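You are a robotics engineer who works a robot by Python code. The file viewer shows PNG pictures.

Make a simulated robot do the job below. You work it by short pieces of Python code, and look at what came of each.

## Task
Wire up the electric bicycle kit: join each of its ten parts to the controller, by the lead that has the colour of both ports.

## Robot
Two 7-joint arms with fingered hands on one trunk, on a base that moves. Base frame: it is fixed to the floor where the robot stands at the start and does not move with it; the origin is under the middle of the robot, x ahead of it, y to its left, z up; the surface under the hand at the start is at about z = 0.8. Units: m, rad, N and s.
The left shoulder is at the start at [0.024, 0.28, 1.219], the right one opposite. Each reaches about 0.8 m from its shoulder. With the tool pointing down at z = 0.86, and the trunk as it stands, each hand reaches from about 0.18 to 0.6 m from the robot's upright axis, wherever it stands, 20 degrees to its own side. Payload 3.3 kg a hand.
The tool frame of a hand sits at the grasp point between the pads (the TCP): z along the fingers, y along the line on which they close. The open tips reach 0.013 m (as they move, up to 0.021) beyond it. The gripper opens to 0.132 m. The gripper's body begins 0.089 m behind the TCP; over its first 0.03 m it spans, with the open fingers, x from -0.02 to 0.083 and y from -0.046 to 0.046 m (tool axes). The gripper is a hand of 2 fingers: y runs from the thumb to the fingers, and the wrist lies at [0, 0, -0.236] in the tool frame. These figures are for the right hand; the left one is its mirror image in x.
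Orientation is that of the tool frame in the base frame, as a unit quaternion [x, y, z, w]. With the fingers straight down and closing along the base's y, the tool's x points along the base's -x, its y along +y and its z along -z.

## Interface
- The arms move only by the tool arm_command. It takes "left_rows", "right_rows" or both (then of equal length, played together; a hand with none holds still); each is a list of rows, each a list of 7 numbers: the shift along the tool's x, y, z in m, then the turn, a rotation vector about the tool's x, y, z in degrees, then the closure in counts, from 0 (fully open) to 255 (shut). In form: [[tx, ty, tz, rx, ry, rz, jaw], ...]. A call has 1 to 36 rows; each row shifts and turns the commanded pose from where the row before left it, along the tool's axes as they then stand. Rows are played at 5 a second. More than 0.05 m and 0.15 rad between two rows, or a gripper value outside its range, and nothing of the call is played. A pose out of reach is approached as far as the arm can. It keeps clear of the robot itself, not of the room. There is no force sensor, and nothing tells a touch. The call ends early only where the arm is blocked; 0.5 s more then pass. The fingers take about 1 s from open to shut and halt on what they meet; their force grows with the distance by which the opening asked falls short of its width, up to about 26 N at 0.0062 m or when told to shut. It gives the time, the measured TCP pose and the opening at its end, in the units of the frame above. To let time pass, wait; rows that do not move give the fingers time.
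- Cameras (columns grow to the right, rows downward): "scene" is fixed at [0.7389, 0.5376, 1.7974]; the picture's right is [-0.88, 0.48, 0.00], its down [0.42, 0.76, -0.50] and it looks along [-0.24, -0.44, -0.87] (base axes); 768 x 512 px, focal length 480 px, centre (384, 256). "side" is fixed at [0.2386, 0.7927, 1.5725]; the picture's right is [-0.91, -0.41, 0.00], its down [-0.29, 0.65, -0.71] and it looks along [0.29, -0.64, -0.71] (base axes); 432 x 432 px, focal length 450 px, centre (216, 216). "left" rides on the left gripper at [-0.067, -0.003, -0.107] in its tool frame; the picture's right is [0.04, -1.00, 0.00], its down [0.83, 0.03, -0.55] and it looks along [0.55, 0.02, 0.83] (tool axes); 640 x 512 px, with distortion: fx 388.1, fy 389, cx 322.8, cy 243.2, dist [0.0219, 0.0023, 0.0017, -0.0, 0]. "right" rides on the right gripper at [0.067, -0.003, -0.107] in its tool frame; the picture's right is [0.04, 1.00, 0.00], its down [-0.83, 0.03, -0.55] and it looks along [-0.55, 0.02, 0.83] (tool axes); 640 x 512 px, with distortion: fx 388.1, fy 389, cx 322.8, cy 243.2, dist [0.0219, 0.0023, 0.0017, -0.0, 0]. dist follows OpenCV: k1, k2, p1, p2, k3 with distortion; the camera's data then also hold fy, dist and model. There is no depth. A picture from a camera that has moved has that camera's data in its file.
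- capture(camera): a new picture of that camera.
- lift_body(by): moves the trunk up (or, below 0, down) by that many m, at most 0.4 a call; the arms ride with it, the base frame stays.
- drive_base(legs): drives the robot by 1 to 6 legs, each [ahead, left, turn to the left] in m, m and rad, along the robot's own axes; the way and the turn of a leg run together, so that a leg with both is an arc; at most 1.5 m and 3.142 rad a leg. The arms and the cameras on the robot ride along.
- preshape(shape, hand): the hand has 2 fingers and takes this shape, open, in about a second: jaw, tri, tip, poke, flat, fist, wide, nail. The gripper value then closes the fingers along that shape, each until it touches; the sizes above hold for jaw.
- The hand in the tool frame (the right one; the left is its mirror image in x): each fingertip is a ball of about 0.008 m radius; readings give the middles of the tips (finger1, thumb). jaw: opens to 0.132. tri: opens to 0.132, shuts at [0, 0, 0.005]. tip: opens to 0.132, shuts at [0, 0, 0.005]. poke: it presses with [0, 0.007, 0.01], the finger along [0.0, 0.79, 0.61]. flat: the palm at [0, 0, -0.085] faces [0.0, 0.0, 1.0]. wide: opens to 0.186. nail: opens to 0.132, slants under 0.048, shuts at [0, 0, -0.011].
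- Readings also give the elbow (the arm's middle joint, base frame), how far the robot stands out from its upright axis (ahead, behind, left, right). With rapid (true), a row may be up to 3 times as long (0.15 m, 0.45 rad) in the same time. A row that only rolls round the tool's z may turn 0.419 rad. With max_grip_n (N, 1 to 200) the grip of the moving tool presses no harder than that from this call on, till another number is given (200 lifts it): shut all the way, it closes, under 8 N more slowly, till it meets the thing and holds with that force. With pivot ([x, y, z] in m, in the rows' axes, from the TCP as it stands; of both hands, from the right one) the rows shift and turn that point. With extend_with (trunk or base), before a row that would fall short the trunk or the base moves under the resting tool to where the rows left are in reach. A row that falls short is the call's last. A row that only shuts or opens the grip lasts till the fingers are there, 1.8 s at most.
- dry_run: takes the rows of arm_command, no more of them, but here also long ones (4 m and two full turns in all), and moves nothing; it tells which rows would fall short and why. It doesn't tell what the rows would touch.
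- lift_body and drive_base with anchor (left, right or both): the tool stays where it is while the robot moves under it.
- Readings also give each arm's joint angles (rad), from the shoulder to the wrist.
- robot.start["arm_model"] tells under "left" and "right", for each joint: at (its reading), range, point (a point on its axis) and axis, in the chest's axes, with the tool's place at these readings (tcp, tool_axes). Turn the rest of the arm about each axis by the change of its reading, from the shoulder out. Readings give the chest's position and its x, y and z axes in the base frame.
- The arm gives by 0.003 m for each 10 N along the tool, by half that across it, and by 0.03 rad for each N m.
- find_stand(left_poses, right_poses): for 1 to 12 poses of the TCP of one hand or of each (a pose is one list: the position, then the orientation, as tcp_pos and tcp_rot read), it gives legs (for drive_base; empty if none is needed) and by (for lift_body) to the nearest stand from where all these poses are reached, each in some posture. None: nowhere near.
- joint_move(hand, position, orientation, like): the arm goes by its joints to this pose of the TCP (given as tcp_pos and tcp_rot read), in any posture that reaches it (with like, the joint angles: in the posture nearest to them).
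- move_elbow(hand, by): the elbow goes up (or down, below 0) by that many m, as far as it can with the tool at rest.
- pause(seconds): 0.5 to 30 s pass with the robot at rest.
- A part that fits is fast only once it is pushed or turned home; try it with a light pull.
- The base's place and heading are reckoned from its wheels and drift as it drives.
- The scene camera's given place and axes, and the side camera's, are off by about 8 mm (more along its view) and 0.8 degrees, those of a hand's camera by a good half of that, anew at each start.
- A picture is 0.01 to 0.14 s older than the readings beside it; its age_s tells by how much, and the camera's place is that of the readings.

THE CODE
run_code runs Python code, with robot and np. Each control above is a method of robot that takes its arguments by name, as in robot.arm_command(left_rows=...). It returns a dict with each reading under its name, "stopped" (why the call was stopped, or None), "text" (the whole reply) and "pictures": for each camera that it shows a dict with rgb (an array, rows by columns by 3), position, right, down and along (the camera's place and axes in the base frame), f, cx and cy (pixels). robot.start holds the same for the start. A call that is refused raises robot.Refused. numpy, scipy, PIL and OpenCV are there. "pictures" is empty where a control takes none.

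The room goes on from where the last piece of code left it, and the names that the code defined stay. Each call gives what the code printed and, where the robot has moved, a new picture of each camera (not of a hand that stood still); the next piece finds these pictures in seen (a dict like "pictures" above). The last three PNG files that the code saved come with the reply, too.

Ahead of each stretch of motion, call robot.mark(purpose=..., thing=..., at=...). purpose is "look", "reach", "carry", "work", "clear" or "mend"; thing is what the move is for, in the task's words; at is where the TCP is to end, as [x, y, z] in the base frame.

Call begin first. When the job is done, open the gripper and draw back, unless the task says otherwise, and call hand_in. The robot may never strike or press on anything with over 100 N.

Request:
begin()

```text
The code runs in /workdir/runs/start0.
t: 0.0
left_tcp_pos: [0.3504, 0.2106, 1.0793]
left_tcp_rot: [0.0, 1.0, 0.0, 0.0]
left_width: 0.1322
left_shape: jaw
left_fingertips: [[0.0002, 0.0738, 0.0049], [-0.0007, -0.0743, 0.0053]]
left_joint angles: [2.257, 0.489, -1.798, 1.929, -1.461, 0.576, -1.737]
left_elbow: [0.2433, 0.393, 1.3767]
right_tcp_pos: [0.3879, -0.1286, 1.1029]
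right_tcp_rot: [-0.001, 1.0, -0.001, -0.001]
right_width: 0.1319
right_shape: jaw
right_fingertips: [[-0.0006, 0.0742, 0.0049], [0.0006, -0.074, 0.0048]]
right_joint angles: [2.279, 0.159, -1.861, 1.536, -1.44, 0.681, 1.321]
right_elbow: [0.2574, -0.3024, 1.3986]
trunk travel left (down, up): [-0.5, 0.261]
robot x, y, heading: [-0.0002, -0.0001, 0.002]
stands out: [0.442, 0.28, 0.455, 0.362]
chest position: [0.0084, 0.0009, 1.219]
chest axes: [[0.9997, 0.0, -0.0235], [0.0, 1.0, -0.0005], [0.0235, 0.0005, 0.9997]]
at 0 s; pictures: scene, right, left, side
```

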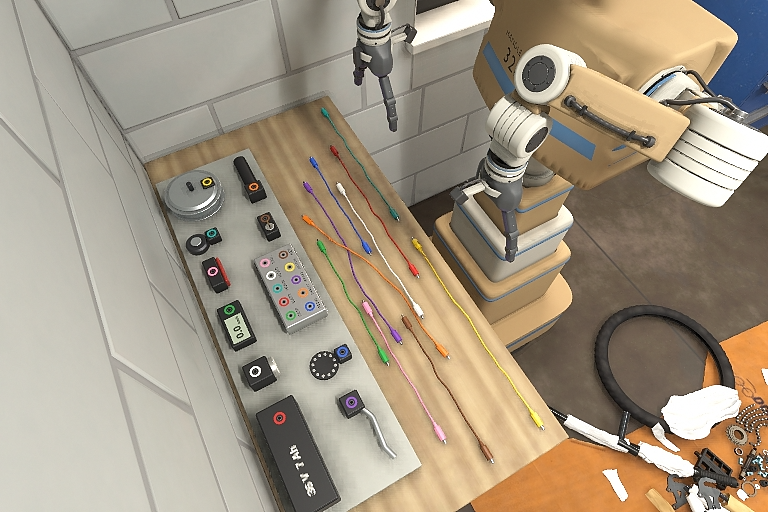

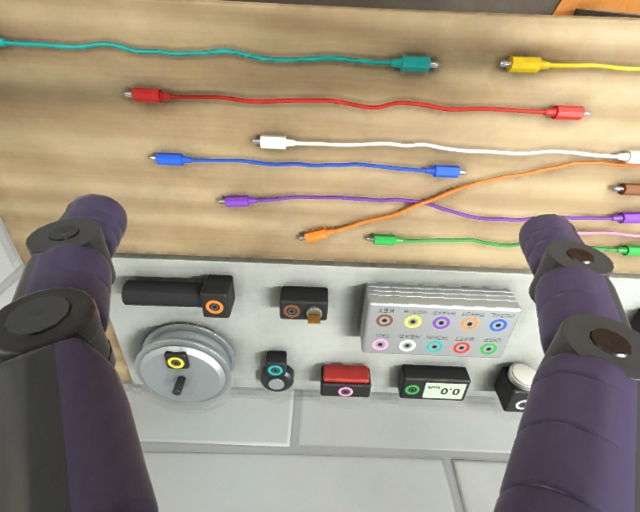

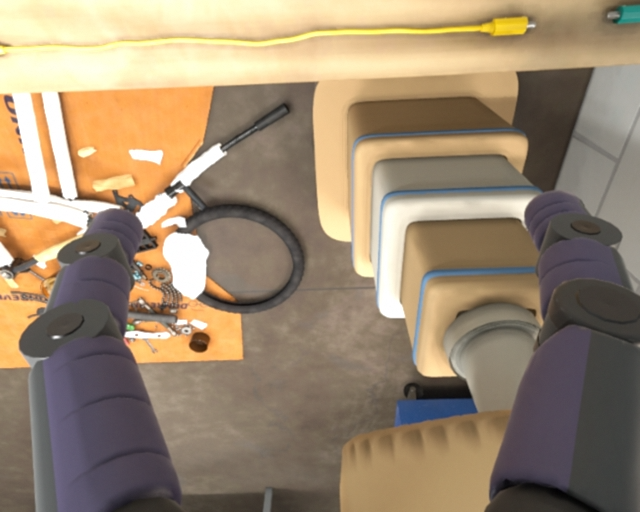

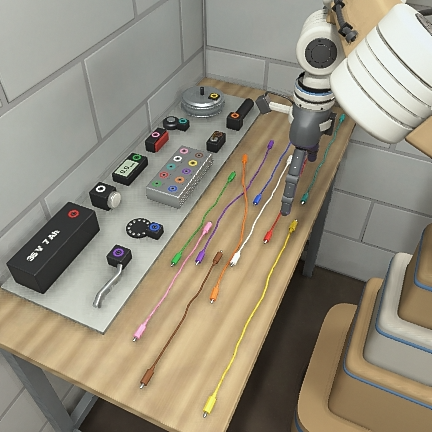

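```python
from PIL import Image
import cv2, json
S=robot.start
print(S.keys())
for k,v in S['pictures'].items():
    print(k,{a:b for a,b in v.items() if a!='rgb'}, v['rgb'].shape)
print(S['arm_model'])
def save(img,name,box=None,s=3):
    im=Image.fromarray(img)
    if box: im=im.crop(box)
    im=im.resize((int(im.width*s),int(im.height*s)),Image.BICUBIC); im.save(name)
P0=S['pictures']
save(P0['scene']['rgb'],'a.png',(140,80,580,512),3)
save(P0['right']['rgb'],'b.png',None,2.2)
save(P0['side']['rgb'],'c.png',None,3)
```

```text
dict_keys(['stopped', 'text', 't', 'left_tcp_pos', 'left_tcp_rot', 'left_width', 'left_shape', 'left_fingertips', 'left_joint angles', 'left_elbow', 'right_tcp_pos', 'right_tcp_rot', 'right_width', 'right_shape', 'right_fingertips', 'right_joint angles', 'right_elbow', 'trunk travel left (down, up)', 'robot x, y, heading', 'stands out', 'chest position', 'chest axes', 'pictures', 'arm_model'])
scene {'position': array([0.7389, 0.5376, 1.7974]), 'right': array([-0.8772,  0.4802,  0.    ]), 'down': array([ 0.4164,  0.7607, -0.498 ]), 'along': array([-0.2391, -0.4368, -0.8672]), 'f': 480.1, 'cx': 384.0, 'cy': 256.0, 'age_s': 0.113} (512, 768, 3)
right {'position': array([ 0.3215, -0.1332,  1.2097]), 'right': array([-3.880e-02,  9.993e-01, -2.000e-04]), 'down': array([0.833 , 0.0325, 0.5523]), 'along': array([ 0.5519,  0.0213, -0.8336]), 'f': 388.1, 'cx': 322.8, 'cy': 243.2, 'fy': 389.0, 'dist': array([ 0.0219,  0.0023,  0.0017, -0.    ,  0.    ]), 'model': 'radial', 'age_s': 0.095} (512, 640, 3)
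left {'position': array([0.4179, 0.2095, 1.1856]), 'right': array([-4.030e-02, -9.992e-01, -6.000e-04]), 'down': array([-0.8317,  0.0332,  0.5541]), 'along': array([-0.5537,  0.0228, -0.8324]), 'f': 388.1, 'cx': 322.8, 'cy': 243.2, 'fy': 389.0, 'dist': array([ 0.0219,  0.0023,  0.0017, -0.    ,  0.    ]), 'model': 'radial', 'age_s': 0.109} (512, 640, 3)
side {'position': array([0.2386, 0.7927, 1.5725]), 'right': array([-0.9116, -0.411 ,  0.    ]), 'down': array([-0.2911,  0.6456, -0.706 ]), 'along': array([ 0.2902, -0.6436, -0.7082]), 'f': 450.1, 'cx': 216.0, 'cy': 216.0, 'age_s': 0.099} (432, 432, 3)
{'left': {'at': [2.25584, 0.48852, -1.79769, 1.92859, -1.46014, 0.57683, -1.73643], 'range': [[-1.15192, 2.96706], [-0.40143, 2.56563], [-2.56563, 2.56563], [0.03491, 2.51327], [-1.46608, 1.46608], [-2.00713, 2.00713], [-3.00197, 3.00197]], 'point': [[0.0154, 0.2135, 0.001], [0.0154, 0.2796, 0.001], [0.0749, 0.3206, 0.0501], [0.2279, 0.3918, 0.1679], [0.2956, 0.2036, 0.1666], [0.3353, 0.21, 0.1083], [0.3367, 0.21, 0.0533]], 'axis': [[0.0, -1.0, -0.0005], [-0.6356, -0.0004, 0.772], [-0.6817, -0.469, -0.5615], [0.5379, 0.199, -0.8192], [-0.8122, -0.138, -0.5668], [-0.165, 0.9863, -0.0036], [-0.0261, -0.0007, 0.9997]], 'slides': [False, False, False, False, False, False, False], 'tcp': [0.3414, 0.2102, -0.128], 'tool_axes': [[-0.9997, -0.0002, -0.0261], [-0.0002, 1.0, 0.0007], [0.0261, 0.0007, -0.9997]]}, 'right': {'at': [2.27905, 0.15935, -1.86, 1.53624, -1.43955, 0.68033, 1.32156], 'range': [[-1.15192, 2.96706], [-0.40143, 2.56563], [-2.56563, 2.56563], [0.03491, 2.51327], [-1.46608, 1.46608], [-2.00713, 2.00713], [-3.00197, 3.00197]], 'point': [[0.0154, -0.2148, 0.0008], [0.0154, -0.2809, 0.0007], [0.0807, -0.2947, 0.0571], [0.2416, -0.3004, 0.1853], [0.3272, -0.1196, 0.1851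], [0.3718, -0.1306, 0.1312], [0.3732, -0.1306, 0.0763]], 'axis': [[0.0, -1.0, -0.0005], [0.6534, 0.0004, -0.757], [0.7475, -0.1591, 0.645], [-0.592, 0.2812, 0.7553], [0.7366, -0.1917, 0.6486], [0.2468, 0.969, 0.0061], [0.0261, -0.0004, -0.9997]], 'slides': [False, False, False, False, False, False, False], 'tcp': [0.378, -0.1307, -0.105], 'tool_axes': [[-0.9997, 0.0002, -0.0261], [0.0003, 1.0, -0.0004], [0.0261, -0.0004, -0.9997]]}}
at 0 s; pictures: a.png, b.png, c.png
```

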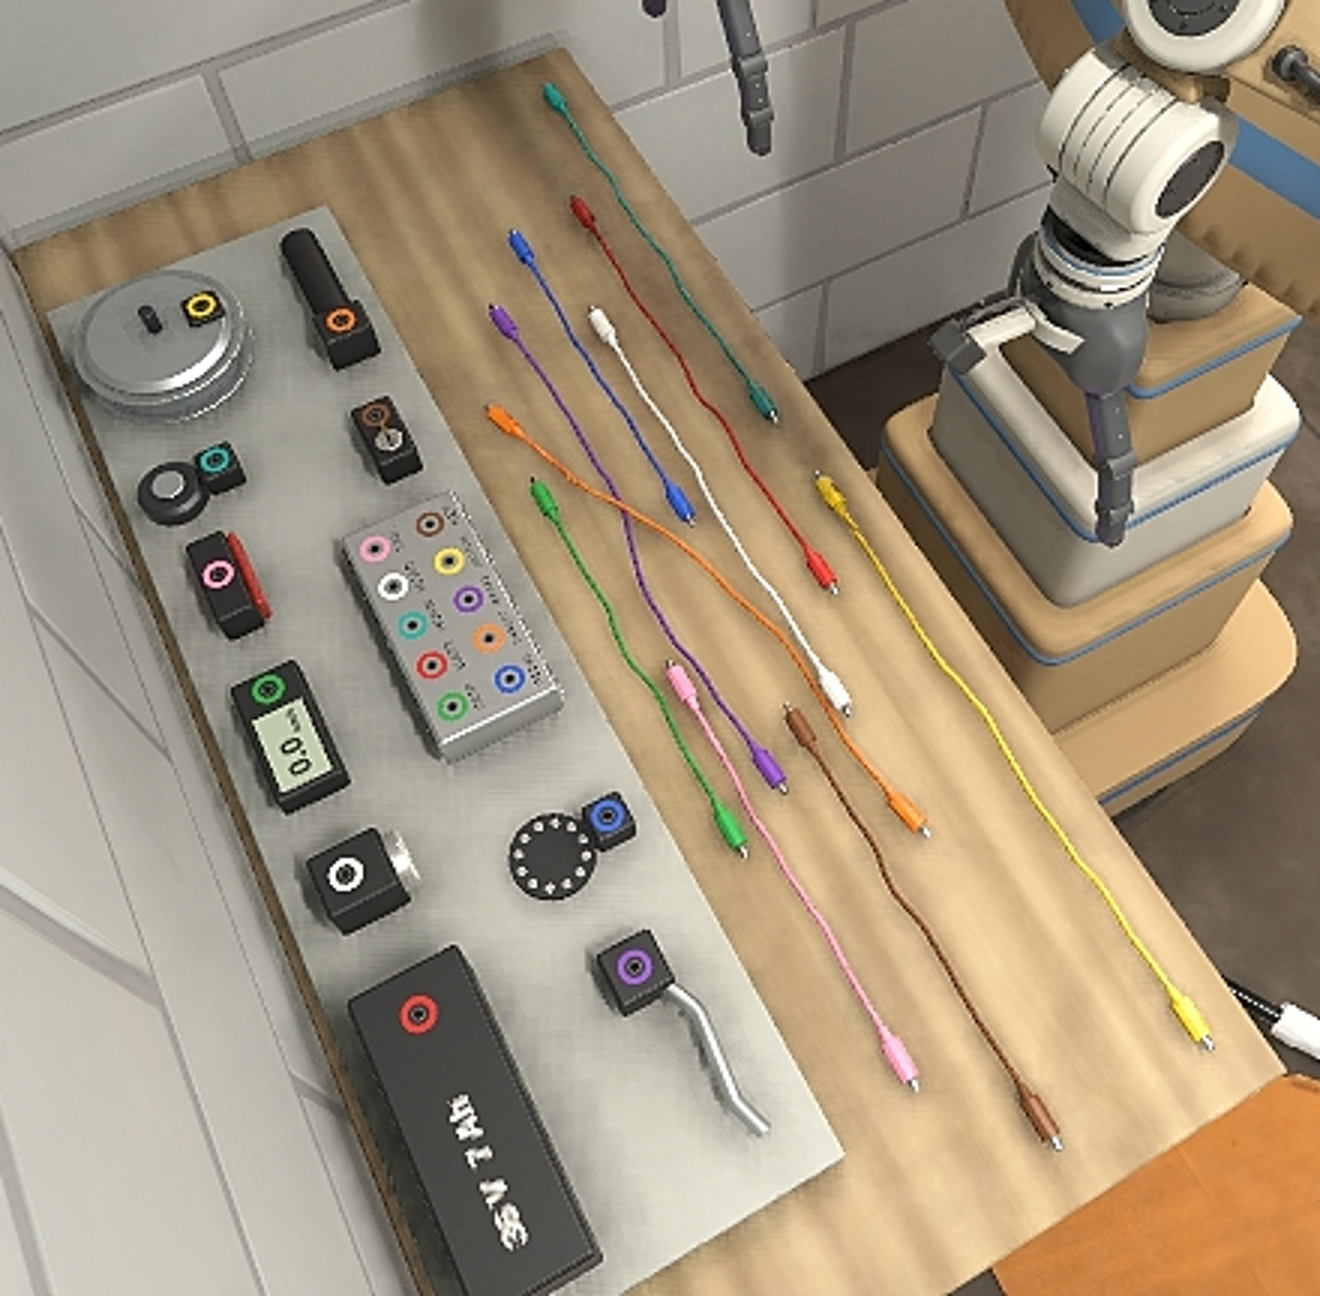

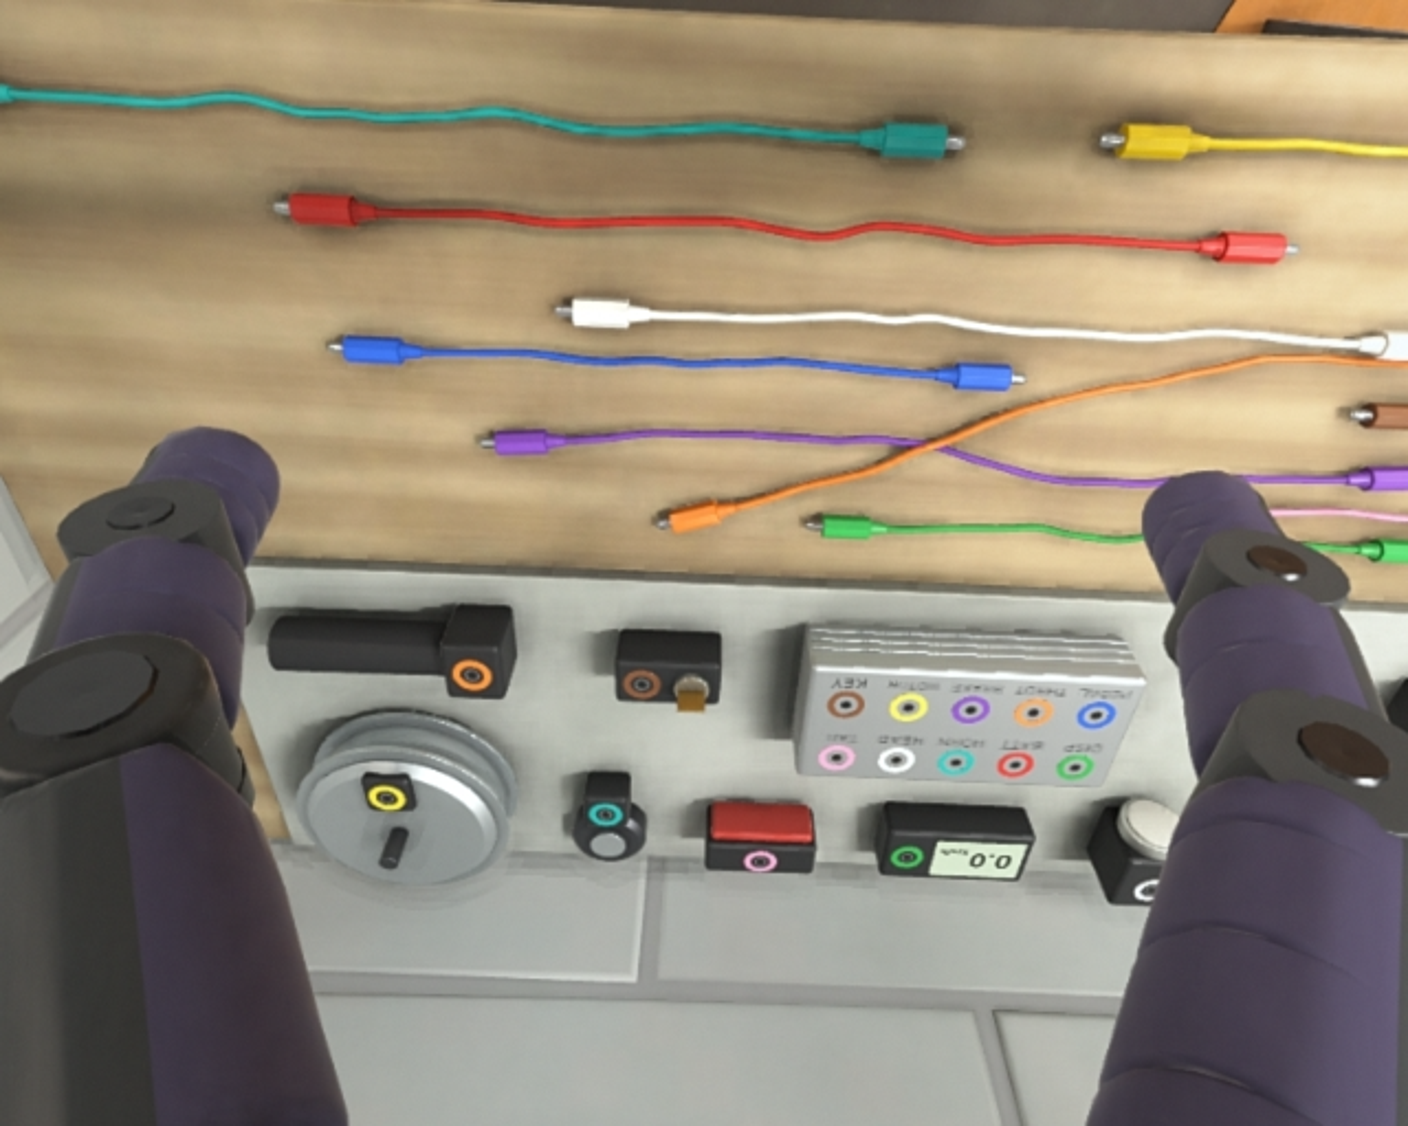

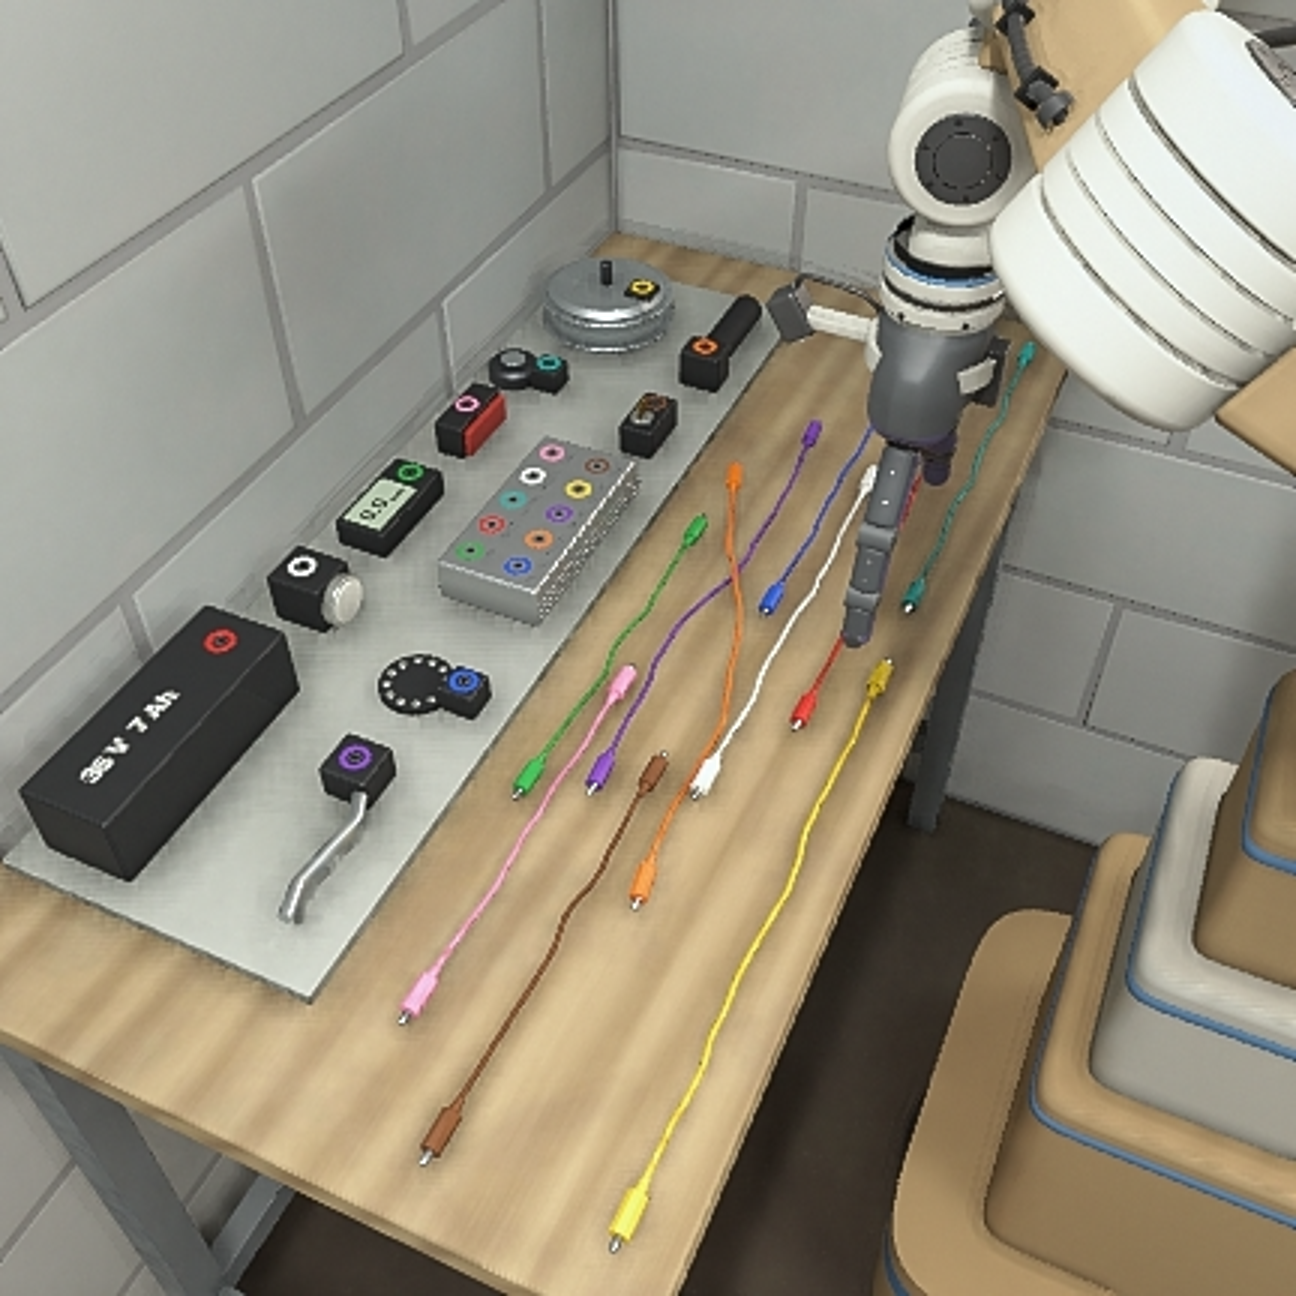

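```python
from scipy.spatial.transform import Rotation as Rot
from scipy.optimize import least_squares
def camR(c): 
    M=np.array([c['right'],c['down'],c['along']]).T
    u,s,vt=np.linalg.svd(M); return u@vt
def Kd(c):
    K=np.array([[c['f'],0,c['cx']],[0,c.get('fy',c['f']),c['cy']],[0,0,1.]]); d=np.array(c.get('dist',np.zeros(5)),float); return K,d
def ray(c,uv):
    K,d=Kd(c); p=cv2.undistortPoints(np.array([[uv]],float),K,d)[0,0]
    v=camR(c)@np.array([p[0],p[1],1]); return np.array(c['position'],float),v/np.linalg.norm(v)
def proj(c,X):
    K,d=Kd(c); X=np.atleast_2d(np.array(X,float)); Xc=(X-c['position'])@camR(c)
    return cv2.projectPoints(Xc,np.zeros(3),np.zeros(3),K,d)[0][:,0,:].squeeze()
def onz(c,uv,z):
    o,v=ray(c,uv); return o+v*(z-o[2])/v[2]
def tri(obs):
    A=np.zeros((3,3));b=np.zeros(3)
    for c,uv in obs:
        o,v=ray(c,uv); M=np.eye(3)-np.outer(v,v); A+=M;b+=M@o
    X=np.linalg.solve(A,b); return X,[np.round(proj(c,X)-uv,1) for c,uv in obs]
sc=lambda u,v:(140+(u+.5)/3-.5,80+(v+.5)/3-.5)
sd=lambda u,v:((u+.5)/3-.5,(v+.5)/3-.5)
rt=lambda u,v:((u+.5)/2.2-.5,(v+.5)/2.2-.5)
obs0={
'c_brown':(sc(430,524),sd(597,465),rt(846,705)),
'c_yellow':(sc(449,561),sd(578,489),rt(908,707)),
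'c_purple':(sc(469,599),sd(559,513),rt(970,710)),
'c_orange':(sc(489,638),sd(539,539),rt(1033,713)),
'c_blue':(sc(510,679),sd(517,566),rt(1096,715)),
'c_pink':(sc(375,549),sd(552,452),rt(836,757)),
'c_white':(sc(393,586),sd(533,475),rt(896,760)),
'c_teal':(sc(412,625),sd(513,499),rt(955,762)),
'c_red':(sc(432,665),sd(492,524),rt(1015,765)),
'c_green':(sc(452,707),sd(470,551),rt(1075,767)),
'p_yellow':(sc(201,305),sd(642,287),rt(387,797)),
'p_orange':(sc(340,320),sd(705,346),rt(471,675)),
'p_brown':(sc(376,414),None,rt(641,684)),
'p_teal':(sc(215,460),sd(548,362),rt(605,814)),
'p_pink':(sc(218,574),sd(467,404),rt(760,861)),
'p_green':(sc(268,689),sd(411,471),rt(906,856)),
'p_white':(sc(345,875),sd(302,566),None),
'p_red':(sc(419,1014),sd(221,640),None),
'p_blue':(sc(607,815),sd(465,680),None),
'p_purple':(sc(634,966),sd(354,756),None),
'teal_R':(sc(553,97),sd(1027,354),None),
'teal_L':(sc(764,403),sd(914,594),rt(916,141)),
'yellow_R':(sc(829,491),sd(880,678),rt(1154,142)),
'yellow_L':(sc(1192,1021),sd(628,1217),None),
'red_R':(sc(582,211),None,rt(322,209)),
'red_L':(sc(822,571),sd(804,710),rt(1255,248)),
'white_R':(sc(601,324),None,rt(601,313)),
'white_L':(sc(835,692),sd(706,777),None),
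'blue_R':(sc(520,246),None,rt(373,349)),
'blue_L':(sc(680,503),sd(771,599),rt(983,377)),
'purple_R':(sc(504,321),sd(813,433),rt(521,442)),
'purple_L':(sc(770,769),sd(600,772),None),
'orange_R':(sc(502,419),sd(735,475),rt(694,517)),
'orange_L':(sc(907,811),sd(643,884),None),
'green_R':(sc(543,495),sd(696,528),rt(845,527)),
'green_L':(sc(731,831),sd(528,777),None),
'pink_R':(sc(681,681),sd(623,682),None),
'pink_L':(sc(901,1060),sd(418,997),None),
'brown_R':(sc(800,725),sd(654,771),None),
'brown_L':(sc(1041,1119),sd(440,1133),None),
}
cams=[P0['scene'],P0['side'],P0['right']]
for k,o in obs0.items():
    X,r=tri([(c,u) for c,u in zip(cams,o) if u is not None]); print(k,np.round(X,4),r)
```

```text
c_brown [ 0.6718 -0.0467  0.8547] [array([3.2, 0.3]), array([-1.8, -0.5]), array([-3.8,  1.2])]
c_yellow [ 0.6719 -0.0108  0.8544] [array([3.2, 0.3]), array([-1.7, -0.6]), array([-3.6,  1.1])]
c_purple [0.6717 0.0252 0.8549] [array([3. , 0.1]), array([-1.7, -0.5]), array([-3.4,  0.8])]
c_orange [0.6717 0.0614 0.8551] [array([3.1, 0.1]), array([-1.7, -0.7]), array([-3.4,  0.5])]
c_blue [0.672  0.0979 0.8549] [array([3. , 0.1]), array([-1.6, -0.7]), array([-3.4,  0.6])]
c_pink [ 0.7161 -0.0472  0.854 ] [array([3.3, 0.2]), array([-1.8, -0.3]), array([-3.6,  1.5])]
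c_white [ 0.7159 -0.0111  0.8547] [array([3.4, 0.2]), array([-1.8, -0.4]), array([-3.7,  1.3])]
c_teal [0.716  0.0248 0.8546] [array([3.3, 0. ]), array([-1.8, -0.4]), array([-3.5,  1.1])]
c_red [0.7158 0.0611 0.8551] [array([ 3.2, -0.1]), array([-1.8, -0.5]), array([-3.4,  0.9])]
c_green [0.716  0.0976 0.8546] [array([ 3.2, -0.1]), array([-1.8, -0.6]), array([-3.4,  0.7])]
p_yellow [ 0.7566 -0.3234  0.8601] [array([3.5, 1.4]), array([-2.1, -0.1]), array([-6.1,  2.5])]
p_orange [ 0.6611 -0.2625  0.8513] [array([3.4, 1. ]), array([-2. , -0.2]), array([-5.6,  1.9])]
p_brown [ 0.6729 -0.165   0.8452] [array([2.2, 1.6]), array([-3.7,  3.4])]
p_teal [ 0.7964 -0.1916  0.838 ] [array([3.5, 0.6]), array([-1.9,  0.1]), array([-4.3,  2.4])]
p_pink [ 0.8258 -0.086   0.8486] [array([3.8, 0.3]), array([-2.1, -0.2]), array([-3.8,  1.8])]
p_green [0.8252 0.015  0.8416] [array([ 3.7, -0.3]), array([-2.1, -0. ]), array([-3.4,  1.6])]
p_white [0.8309 0.1659 0.8476] [array([ 0.2, -1.5]), array([-1.1,  0.7])]
p_red [0.82   0.279  0.8701] [array([ 0.2, -1.8]), array([-1.3,  0.8])]
p_blue [0.6578 0.2072 0.8292] [array([ 0.1, -1.1]), array([-0.8,  0.5])]
p_purple [0.6884 0.3104 0.8366] [array([ 0.1, -1. ]), array([-0.8,  0.5])]
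teal_R [ 0.3792 -0.4866  0.7841] [array([ 0.1, -0.3]), array([-0.2,  0.2])]
teal_L [ 0.3811 -0.0476  0.8128] [array([2.9, 0.3]), array([-1.7, -0.8]), array([-4.5,  1.3])]
yellow_R [0.3778 0.053  0.812 ] [array([3. , 0.9]), array([-1.4, -1.7]), array([-5. ,  0.8])]
yellow_L [0.378  0.514  0.8043] [array([-0. , -0.4]), array([-0.4,  0.3])]
red_R [ 0.4236 -0.31    0.8085] [array([2.3, 1.5]), array([-5.6,  4.8])]
red_L [0.4197 0.112  0.8135] [array([2.9, 0.3]), array([-1.5, -1.2]), array([-4.7,  1. ])]
white_R [ 0.4652 -0.185   0.8122] [array([2.5, 1.1]), array([-4.4,  4.8])]
white_L [0.4631 0.1938 0.7973] [array([ 0.1, -0.4]), array([-0.3,  0.2])]
blue_R [ 0.4898 -0.3004  0.8066] [array([2.3, 1.7]), array([-5.4,  4.3])]
blue_L [0.487  0.0044 0.8113] [array([3. , 0.5]), array([-1.4, -1. ]), array([-4.2,  1.2])]
purple_R [ 0.5345 -0.2311  0.8077] [array([3., 1.]), array([-1.8, -0.5]), array([-5.1,  1.3])]
purple_L [0.5361 0.2237 0.7994] [array([ 0.1, -0.6]), array([-0.5,  0.4])]
orange_R [ 0.5772 -0.1382  0.8093] [array([3.3, 0.6]), array([-1.8, -0.4]), array([-4.5,  1.7])]
orange_L [0.4657 0.2993 0.7978] [array([ 0. , -0.1]), array([-0.1,  0. ])]
green_R [ 0.5792 -0.0537  0.8112] [array([3.4, 0.8]), array([-1.4, -0.8]), array([-4.3,  1.6])]
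green_L [0.583  0.2502 0.799 ] [array([ 0.1, -0.9]), array([-0.7,  0.5])]
pink_R [0.5605 0.1301 0.7963] [array([ 0. , -0.3]), array([-0.2,  0.2])]
pink_L [0.5603 0.4416 0.8021] [array([ 0. , -0.6]), array([-0.5,  0.3])]
brown_R [0.5    0.2049 0.7985] [array([ 0. , -0.2]), array([-0.2,  0.1])]
brown_L [0.5006 0.5154 0.8042] [array([-0. , -0.8]), array([-0.7,  0.5])]
at 0 s; pictures: none, as the robot has not moved
```

```python
import time
def adj(c,p):
    c2=dict(c); R=Rot.from_rotvec(p[3:6]).as_matrix()@camR(c)
    c2['position']=np.array(c['position'])+p[:3]; c2['right'],c2['down'],c2['along']=R.T; return c2
names=list(obs0)
X0=np.array([tri([(c,u) for c,u in zip(cams,obs0[k]) if u is not None])[0] for k in names])
isplug=np.array([k[-2:] in('_R','_L') for k in names]); isc=np.array([k[:2]=='c_' for k in names])
def res(p):
    cs=[adj(c,p[6*i:6*i+6]) for i,c in enumerate(cams)]; X=p[20:].reshape(-1,3); r=[]
    for j,c in enumerate(cs):
        idx=[i for i,k in enumerate(names) if obs0[k][j] is not None]
        r+=list(((proj(c,X[idx])-np.array([obs0[names[i]][j] for i in idx]))/0.35).ravel())
        s=[1,1,.6][j]; r+=list(p[6*j:6*j+3]/(0.006*s))+list(p[6*j+3:6*j+6]/(0.009*s))
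    r+=list((X[isplug,2]-p[18])/0.0005)+list((X[isc,2]-p[19])/0.0002)
    return np.array(r)
sol=least_squares(res,np.r_[np.zeros(18),.807,.85,X0.ravel()])
print(np.round(sol.x[:18].reshape(3,6),4),sol.x[18:20],np.sqrt(np.mean(sol.fun**2)))
W0={k:x for k,x in zip(names,sol.x[20:].reshape(-1,3))}
for k in names: print(k,np.round(W0[k],4))
SC,SD,RC0=[adj(c,sol.x[6*i:6*i+6]) for i,c in enumerate(cams)]
zt=sol.x[18]-.007
for n,uv in dict(tFR=sc(563,45),tFL=sc(1287,1073),tBR=sc(12,255),plFR=sc(328,207),plFL=sc(845,1157),plBR=sc(48,313)).items(): print(n,np.round(onz(SC,uv,zt),3))
save(P0['scene']['rgb'],'a.png',(400,0,768,380),3.5)
save(P0['left']['rgb'],'b.png',None,2)
save(P0['right']['rgb'],'c.png',(380,30,600,200),6)
```

```text
[[ 0.0016 -0.0007 -0.0066  0.002   0.0057 -0.0054]
 [ 0.0028  0.0022  0.0048  0.0002  0.0032  0.0047]
 [-0.0016 -0.0005  0.0007 -0.0087 -0.0088  0.0036]] [0.81151016 0.85606343] 0.42373510558074934
c_brown [ 0.6719 -0.0442  0.8561]
c_yellow [ 0.6719 -0.0084  0.856 ]
c_purple [0.672  0.0274 0.8561]
c_orange [0.6721 0.0636 0.8561]
c_blue [0.6721 0.1    0.856 ]
c_pink [ 0.7158 -0.0445  0.856 ]
c_white [ 0.716  -0.0084  0.8561]
c_teal [0.7159 0.0274 0.8561]
c_red [0.716  0.0637 0.8561]
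c_green [0.716 0.1   0.856]
p_yellow [ 0.7542 -0.3169  0.8657]
p_orange [ 0.6601 -0.2577  0.8556]
p_brown [ 0.669  -0.1626  0.8485]
p_teal [ 0.7948 -0.1874  0.8416]
p_pink [ 0.8247 -0.0823  0.8518]
p_green [0.8246 0.0182 0.8438]
p_white [0.8247 0.1773 0.861 ]
p_red [0.815  0.2875 0.8812]
p_blue [0.655  0.217  0.8418]
p_purple [0.6855 0.3179 0.8476]
teal_R [ 0.3818 -0.4483  0.8114]
teal_L [ 0.3816 -0.0471  0.8117]
yellow_R [0.3782 0.0537 0.8114]
yellow_L [0.3787 0.5177 0.8116]
red_R [ 0.4213 -0.3072  0.8115]
red_L [0.4199 0.1131 0.8118]
white_R [ 0.463  -0.184   0.8115]
white_L [0.4631 0.2041 0.8114]
blue_R [ 0.4866 -0.2965  0.8114]
blue_L [0.4873 0.0056 0.8114]
purple_R [ 0.5344 -0.2279  0.8114]
purple_L [0.5351 0.2327 0.8116]
orange_R [ 0.5771 -0.1358  0.8114]
orange_L [0.4657 0.3075 0.8113]
green_R [ 0.5794 -0.0516  0.8117]
green_L [0.5813 0.259  0.8115]
pink_R [0.5589 0.1422 0.8115]
pink_L [0.5593 0.4465 0.8115]
brown_R [0.4995 0.2145 0.8115]
brown_L [0.5004 0.5192 0.8116]
tFR [ 0.341 -0.515  0.805]
tFL [0.342 0.574 0.805]
tBR [ 0.883 -0.508  0.805]
plFR [ 0.618 -0.427  0.805]
plFL [0.62  0.478 0.805]
plBR [ 0.873 -0.429  0.805]
at 0 s; pictures: a.png, b.png, c.png
```

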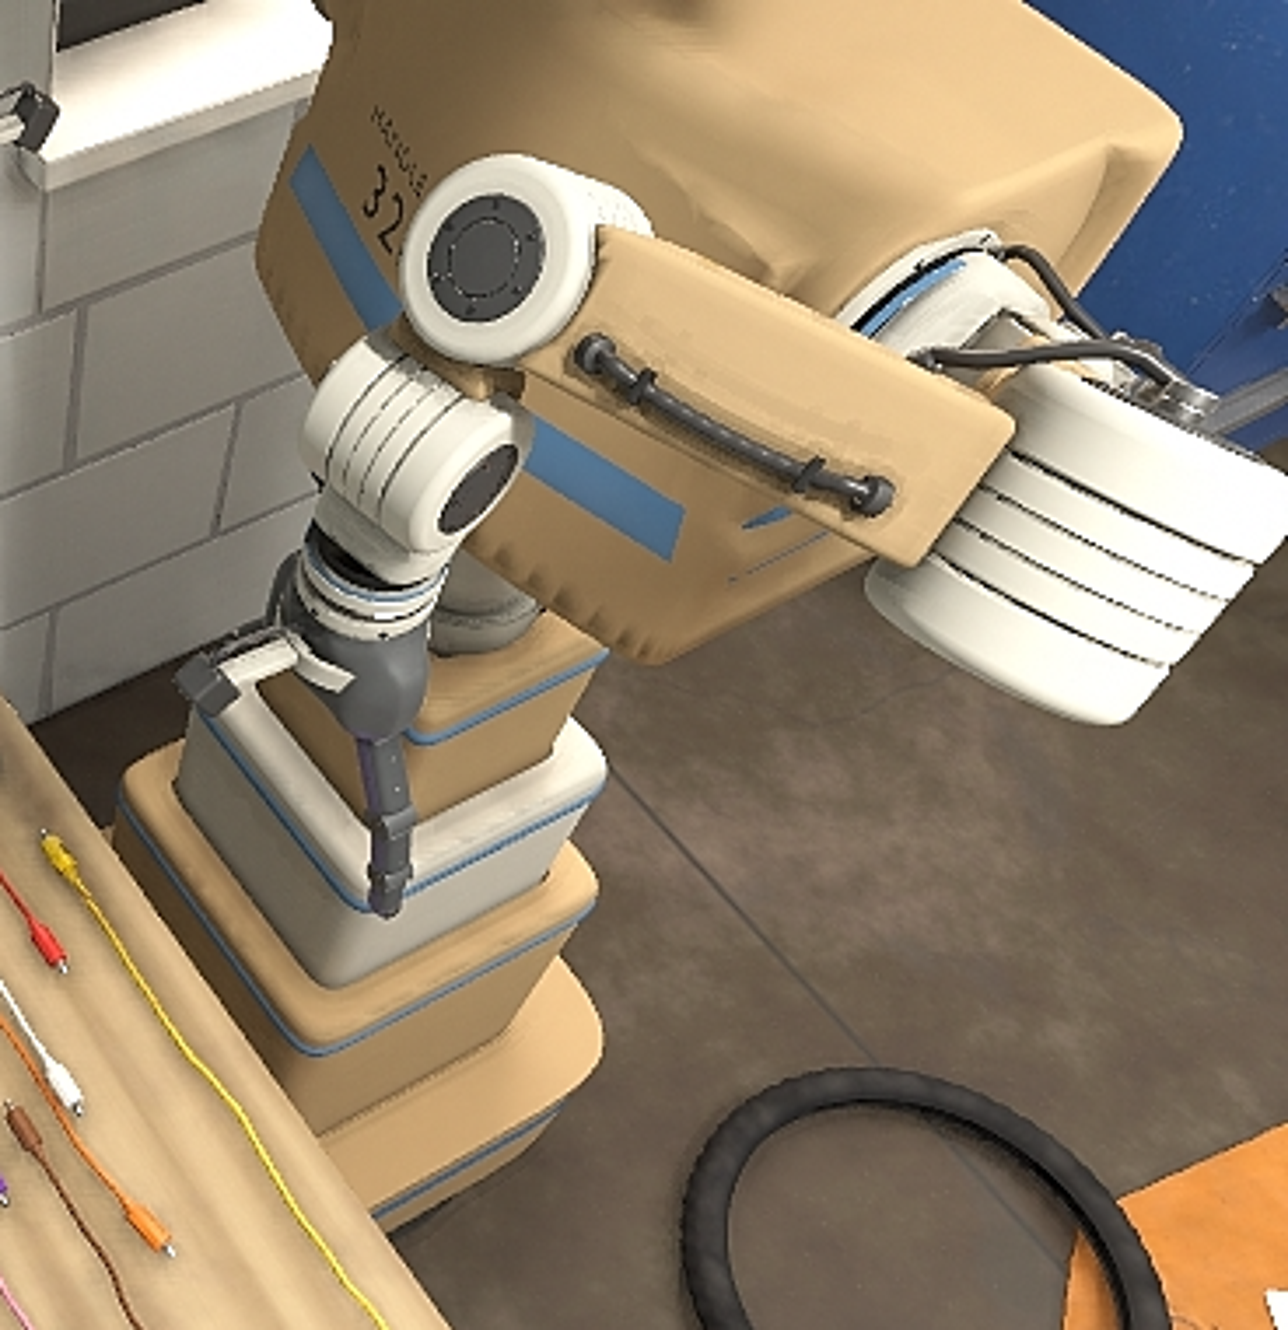

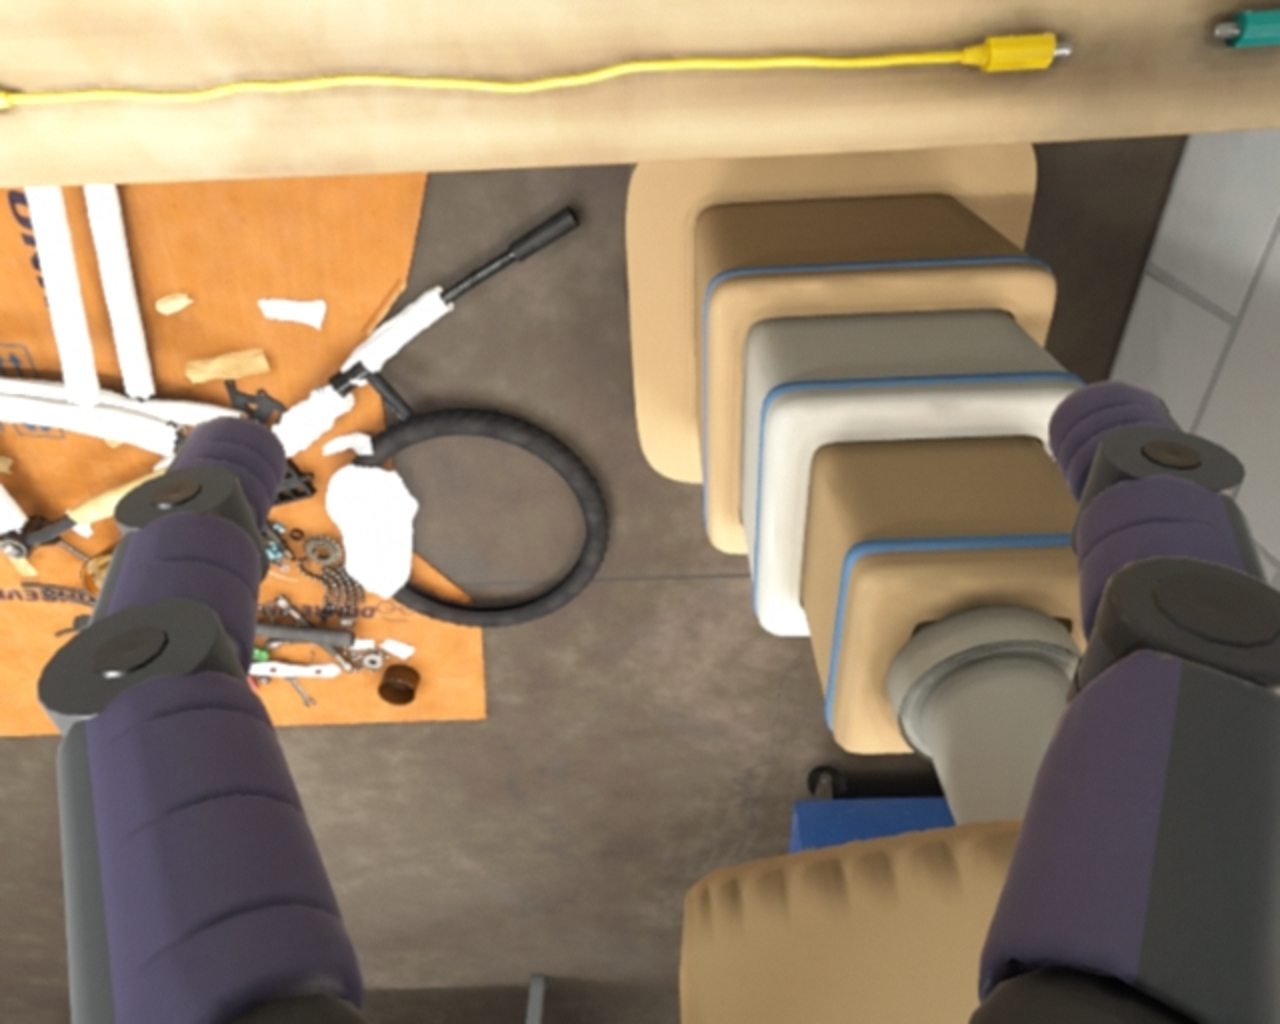

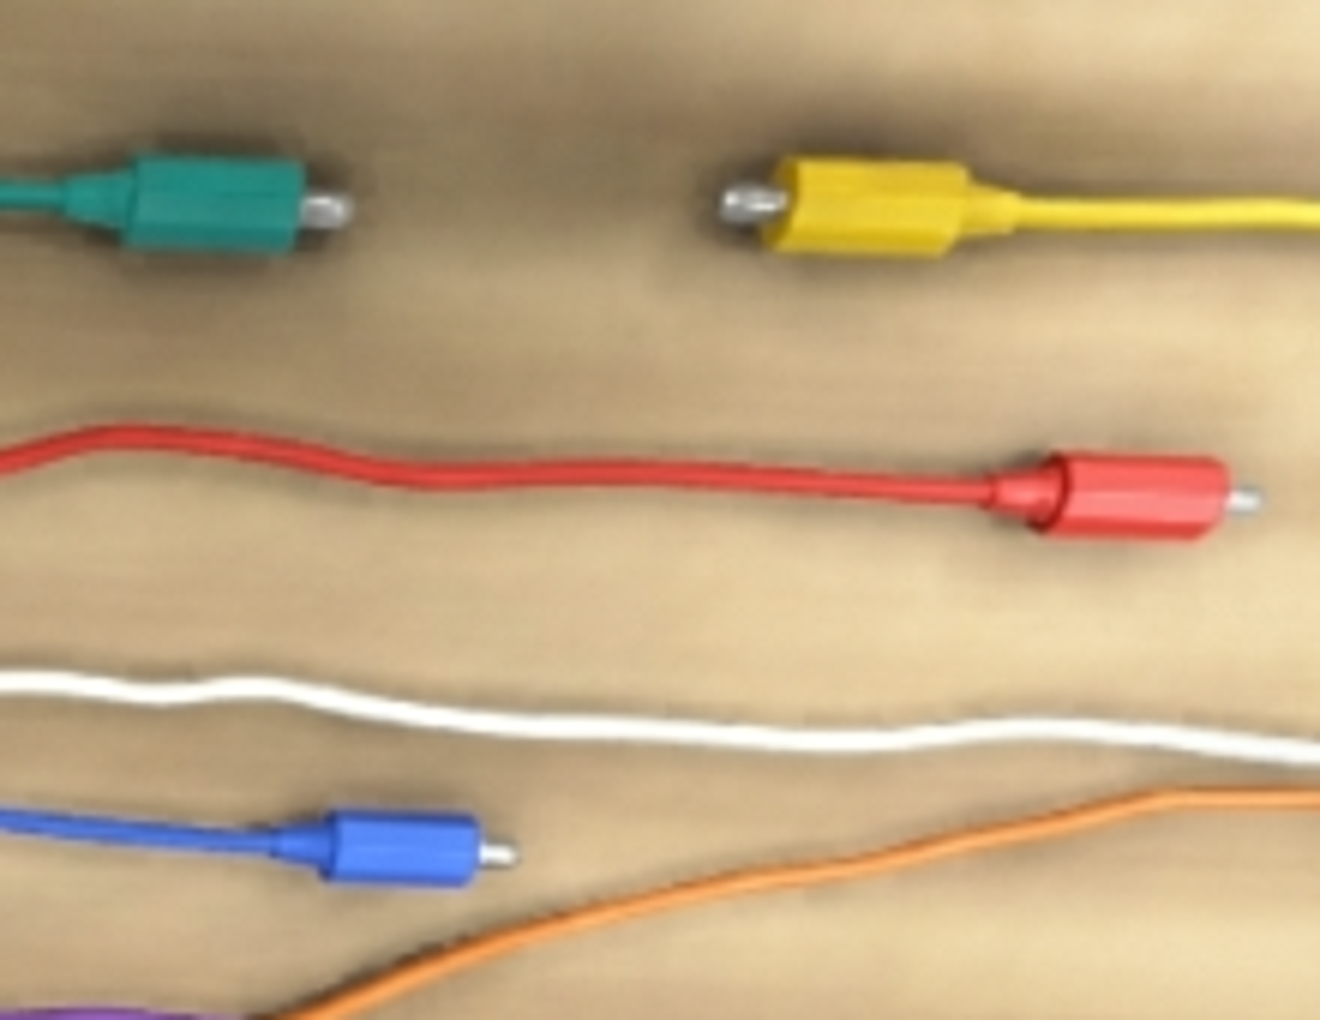

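```python
LC0=P0['left']
s2=lambda u,v:(400+u/3.5,v/3.5)
for n,a,b in [('top',(422,742),(853,548)),('mid',(365,910),(772,395)),('low',(312,1053),(716,280)),('chest',(645,662),(688,895))]:
    print(n,tri([(SC,s2(*a)),(LC0,(b[0]/2,b[1]/2))]))
print('blue stripe end on plane y=.16..',[np.round(o+v*(y-o[1])/v[1],3) for o,v in [ray(SC,s2(680,530))] for y in(.12,.15,.18)])
AM=S['arm_model']
def fk(h,q,full=False):
    m=AM[h]; R=np.eye(3); t=np.zeros(3); pts=[];axs=[]
    for i in range(7):
        p=np.array(m['point'][i]); a=np.array(m['axis'][i]); a=a/np.linalg.norm(a)
        pts.append(R@p+t); axs.append(R@a)
        Ri=Rot.from_rotvec(a*(q[i]-m['at'][i])).as_matrix()
        t=R@(p-Ri@p)+t; R=R@Ri
    P=R@np.array(m['tcp'])+t; T=R@np.array(m['tool_axes']).T
    return (P,T,np.array(pts),np.array(axs)) if full else (P,T)
for h in('left','right'):
    P,T,pts,ax=fk(h,np.zeros(7),True); print(h,np.round(P,3),np.round(T.T,2).tolist()); print(np.round(pts,3),np.round(ax,2))
def insR(h,az,el):
    # tool pointing forward, el degrees below the horizon, heading az; camera on top
    az,el=np.radians([az,el]); z=np.array([np.cos(az)*np.cos(el),np.sin(az)*np.cos(el),-np.sin(el)])
    up=np.array([np.cos(az)*np.sin(el),np.sin(az)*np.sin(el),np.cos(el)])
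    x=up if h=='right' else -up
    return np.array([x,np.cross(z,x),z]).T
def pose(p,R): return list(map(float,p))+list(map(float,Rot.from_matrix(R).as_quat()))
print(robot.find_stand(right_poses=[pose(W0['p_green']+[0,0,.02],insR('right',20,28)),pose(W0['c_red']+[0,0,.02],insR('right',0,28))],left_poses=[pose(W0['p_white']+[0,0,.02],insR('left',-10,28)),pose(W0['c_pink']+[0,0,.02],insR('left',-10,28))]))
```

```text
top (array([0.06055638, 0.07169281, 0.74212022]), [array([-0.3,  1.1]), array([1.4, 1.7])])
mid (array([0.10547894, 0.11378268, 0.58769862]), [array([-1.2,  0.7]), array([-0.1,  2.3])])
low (array([0.15362109, 0.15322329, 0.43468388]), [array([-2. ,  0.4]), array([-1.2,  3.1])])
chest (array([0.07507057, 0.20297097, 0.99867461]), [array([0.1, 1.1]), array([2. , 1.9])])
blue stripe end on plane y=.16.. [array([-0.036,  0.12 ,  0.977]), array([0.02 , 0.15 , 1.035]), array([0.076, 0.18 , 1.094])]
left [ 0.019  0.28  -0.795] [[-0.0, 1.0, 0.0], [1.0, 0.0, 0.0], [0.0, 0.0, -1.0]]
[[ 0.015  0.214  0.001]
 [ 0.015  0.28   0.001]
 [ 0.016  0.28  -0.086]
 [ 0.045  0.28  -0.29 ]
 [ 0.017  0.28  -0.488]
 [ 0.018  0.28  -0.559]
 [ 0.018  0.28  -0.614]] [[ 0. -1. -0.]
 [ 1. -0.  0.]
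 [-0. -0.  1.]
 [ 0. -1. -0.]
 [ 1.  0.  0.]
 [ 0. -1. -0.]
 [-0. -0.  1.]]
right [ 0.018 -0.281 -0.796] [[0.0, 1.0, 0.0], [1.0, -0.0, 0.0], [0.0, 0.0, -1.0]]
[[ 0.015 -0.215  0.001]
 [ 0.015 -0.281  0.001]
 [ 0.016 -0.281 -0.087]
 [ 0.045 -0.281 -0.29 ]
 [ 0.017 -0.281 -0.488]
 [ 0.017 -0.281 -0.559]
 [ 0.018 -0.281 -0.614]] [[ 0. -1. -0.]
 [-1.  0. -0.]
 [ 0.  0. -1.]
 [ 0. -1. -0.]
 [-1.  0. -0.]
 [-0. -1. -0.]
 [ 0.  0. -1.]]
{'stopped': None, 'text': 'legs: [[0.225, 0.0, 0.0]]\nby: -0.2', 'legs': [[0.225, 0.0, 0.0]], 'by': -0.2, 'pictures': {}}
at 0 s; pictures: scene, side
```

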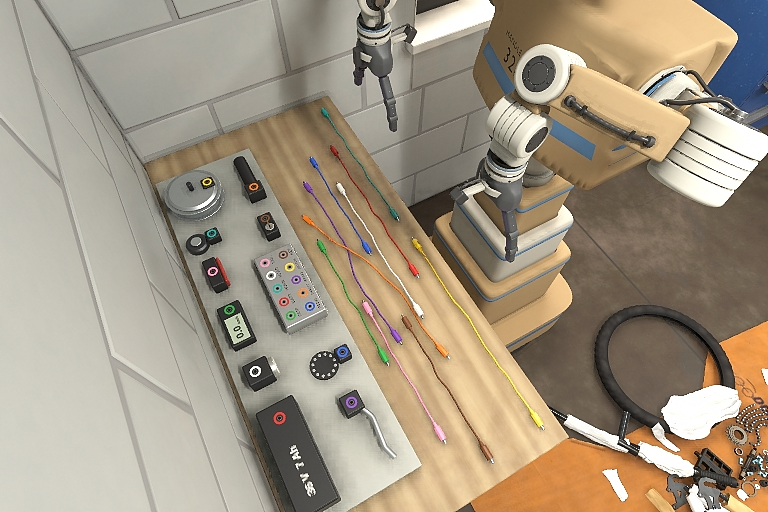

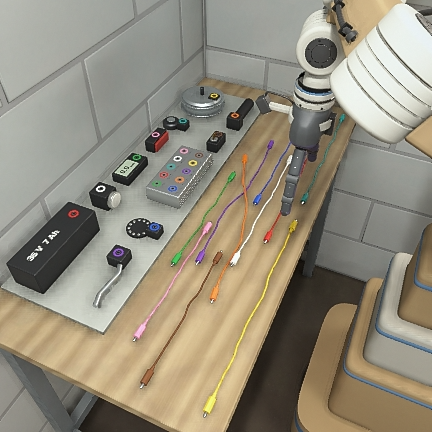

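```python
def _rod(a,t):
    c,s=np.cos(t),np.sin(t); x,y,z=a; C=1-c
    return np.array([[c+x*x*C,x*y*C-z*s,x*z*C+y*s],[y*x*C+z*s,c+y*y*C,y*z*C-x*s],[z*x*C-y*s,z*y*C+x*s,c+z*z*C]])
AMn={h:dict(p=np.array(AM[h]['point']),a=np.array(AM[h]['axis'])/np.linalg.norm(AM[h]['axis'],axis=1)[:,None],at=np.array(AM[h]['at']),tcp=np.array(AM[h]['tcp']),T=np.array(AM[h]['tool_axes']).T,rng=np.array(AM[h]['range'])) for h in('left','right')}
def fk(h,q):
    m=AMn[h]; R=np.eye(3); t=np.zeros(3); pts=np.zeros((7,3));axs=np.zeros((7,3))
    for i in range(7):
        p=m['p'][i]; a=m['a'][i]; pts[i]=R@p+t; axs[i]=R@a
        Ri=_rod(a,q[i]-m['at'][i]); t=R@(p-Ri@p)+t; R=R@Ri
    return R@m['tcp']+t,R@m['T'],pts,axs
def rv(R): return cv2.Rodrigues(R)[0].ravel()
def ik(h,P,R,q0,chest,it=60,center=0.1):
    # P,R in base frame; chest=(pos,axes matrix)
    cp,cR=chest; Pd=cR.T@(P-cp); Rd=cR.T@R; rng=AMn[h]['rng']; q=np.array(q0,float); mid=rng.mean(1); half=(rng[:,1]-rng[:,0])/2
    for k in range(it):
        p,T,pts,ax=fk(h,q); e=np.r_[Pd-p,0.25*rv(Rd@T.T)]
        J=np.r_[np.cross(ax,p-pts).T,0.25*ax.T]
        Ji=J.T@np.linalg.inv(J@J.T+1e-4*np.eye(6)); u=(q-mid)/half
        dq=Ji@e+(np.eye(7)-Ji@J)@(-center*u**5/half*4)*(k<it-8)
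        n=np.abs(dq).max(); dq*=min(1,0.3/max(n,1e-9)); q=np.clip(q+dq,rng[:,0],rng[:,1])
    p,T,pts,ax=fk(h,q); err=np.linalg.norm(np.r_[Pd-p,0.25*rv(Rd@T.T)])
    return q,err,np.minimum(q-rng[:,0],rng[:,1]-q),cp+pts@cR.T
def pickR(h,a,th):
    # a: horizontal pin direction; tool z is th deg off it; camera on the cord side
    a=np.array([a[0],a[1],0.]);a/=np.linalg.norm(a); th=np.radians(th)
    z=a*np.cos(th)+np.array([0,0,-np.sin(th)]); c=-a*np.sin(th)+np.array([0,0,-np.cos(th)])
    x=c if h=='right' else -c
    return np.array([x,np.cross(z,x),z]).T
rs=np.random.RandomState(0)
def best(h,P,R,chest,n=8):
    out=[]
    for s in range(n):
        q0=np.array([rs.uniform(0,1.8),rs.uniform(0,1.2),rs.uniform(-1.8,.5),1.3,0,0,rs.uniform(-2.5,2.5)])
        q,e,m,pts=ik(h,P,R,q0,chest,45)
        if e<0.002: out.append((m.min(),q,pts[3]))
    return max(out,key=lambda t:t[0]) if out else None
cR0=np.array(S['chest axes']).T
chest=(np.array(S['chest position'])+[0.2,0,-0.1],cR0)
t0=time.time()
for k in names:
    if k[-2:] in('_R','_L'):
        a=[0,1] if k[-1]=='L' else [0,-1]
        for h in('left','right'):
            b=best(h,W0[k],pickR(h,a,66),chest)
            print(k,h,None if b is None else (round(b[0],2),np.round(b[1],2).tolist(),np.round(b[2],2).tolist()))
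print(time.time()-t0)
```

```text
teal_R left None
teal_R right None
teal_L left None
teal_L right None
yellow_R left None
yellow_R right None
yellow_L left None
yellow_L right None
red_R left None
red_R right None
red_L left None
red_L right (np.float64(0.18), [1.66, -0.22, -1.75, 1.86, -1.0, -0.19, 0.47], [0.5, -0.19, 1.13])
white_R left None
white_R right None
white_L left None
white_L right None
blue_R left None
blue_R right None
blue_L left None
blue_L right (np.float64(0.49), [1.66, 0.21, -1.78, 2.02, -0.96, -0.12, 0.2], [0.51, -0.31, 1.13])
purple_R left None
purple_R right (np.float64(0.04), [2.05, -0.04, -2.33, 1.91, -1.13, 0.31, -2.97], [0.49, -0.25, 1.23])
purple_L left (np.float64(0.03), [2.06, -0.03, -2.34, 1.91, -1.13, 0.31, -2.97], [0.49, 0.25, 1.23])
purple_L right None
orange_R left (np.float64(0.12), [1.59, -0.28, -1.73, 1.08, -1.02, 0.16, -0.16], [0.5, 0.17, 1.12])
orange_R right None
orange_L left None
orange_L right None
green_R left (np.float64(0.43), [1.63, 0.03, -1.75, 1.46, -0.98, 0.11, -0.1], [0.52, 0.26, 1.13])
green_R right None
green_L left None
green_L right None
pink_R left (np.float64(0.48), [1.65, 0.68, -1.79, 1.96, -0.99, 0.1, -0.29], [0.47, 0.44, 1.13])
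pink_R right None
pink_L left (np.float64(0.14), [2.03, 0.67, -2.41, 1.89, -1.32, -0.03, 2.67], [0.45, 0.45, 1.2])
pink_L right None
brown_R left (np.float64(0.28), [1.56, 1.02, -1.67, 2.23, -1.09, 0.07, -0.36], [0.4, 0.51, 1.11])
brown_R right None
brown_L left (np.float64(0.06), [2.13, 1.02, -2.47, 2.05, -1.41, -0.2, 2.51], [0.38, 0.52, 1.19])
brown_L right None
5.322669267654419
at 0 s; pictures: none, as the robot has not moved
```

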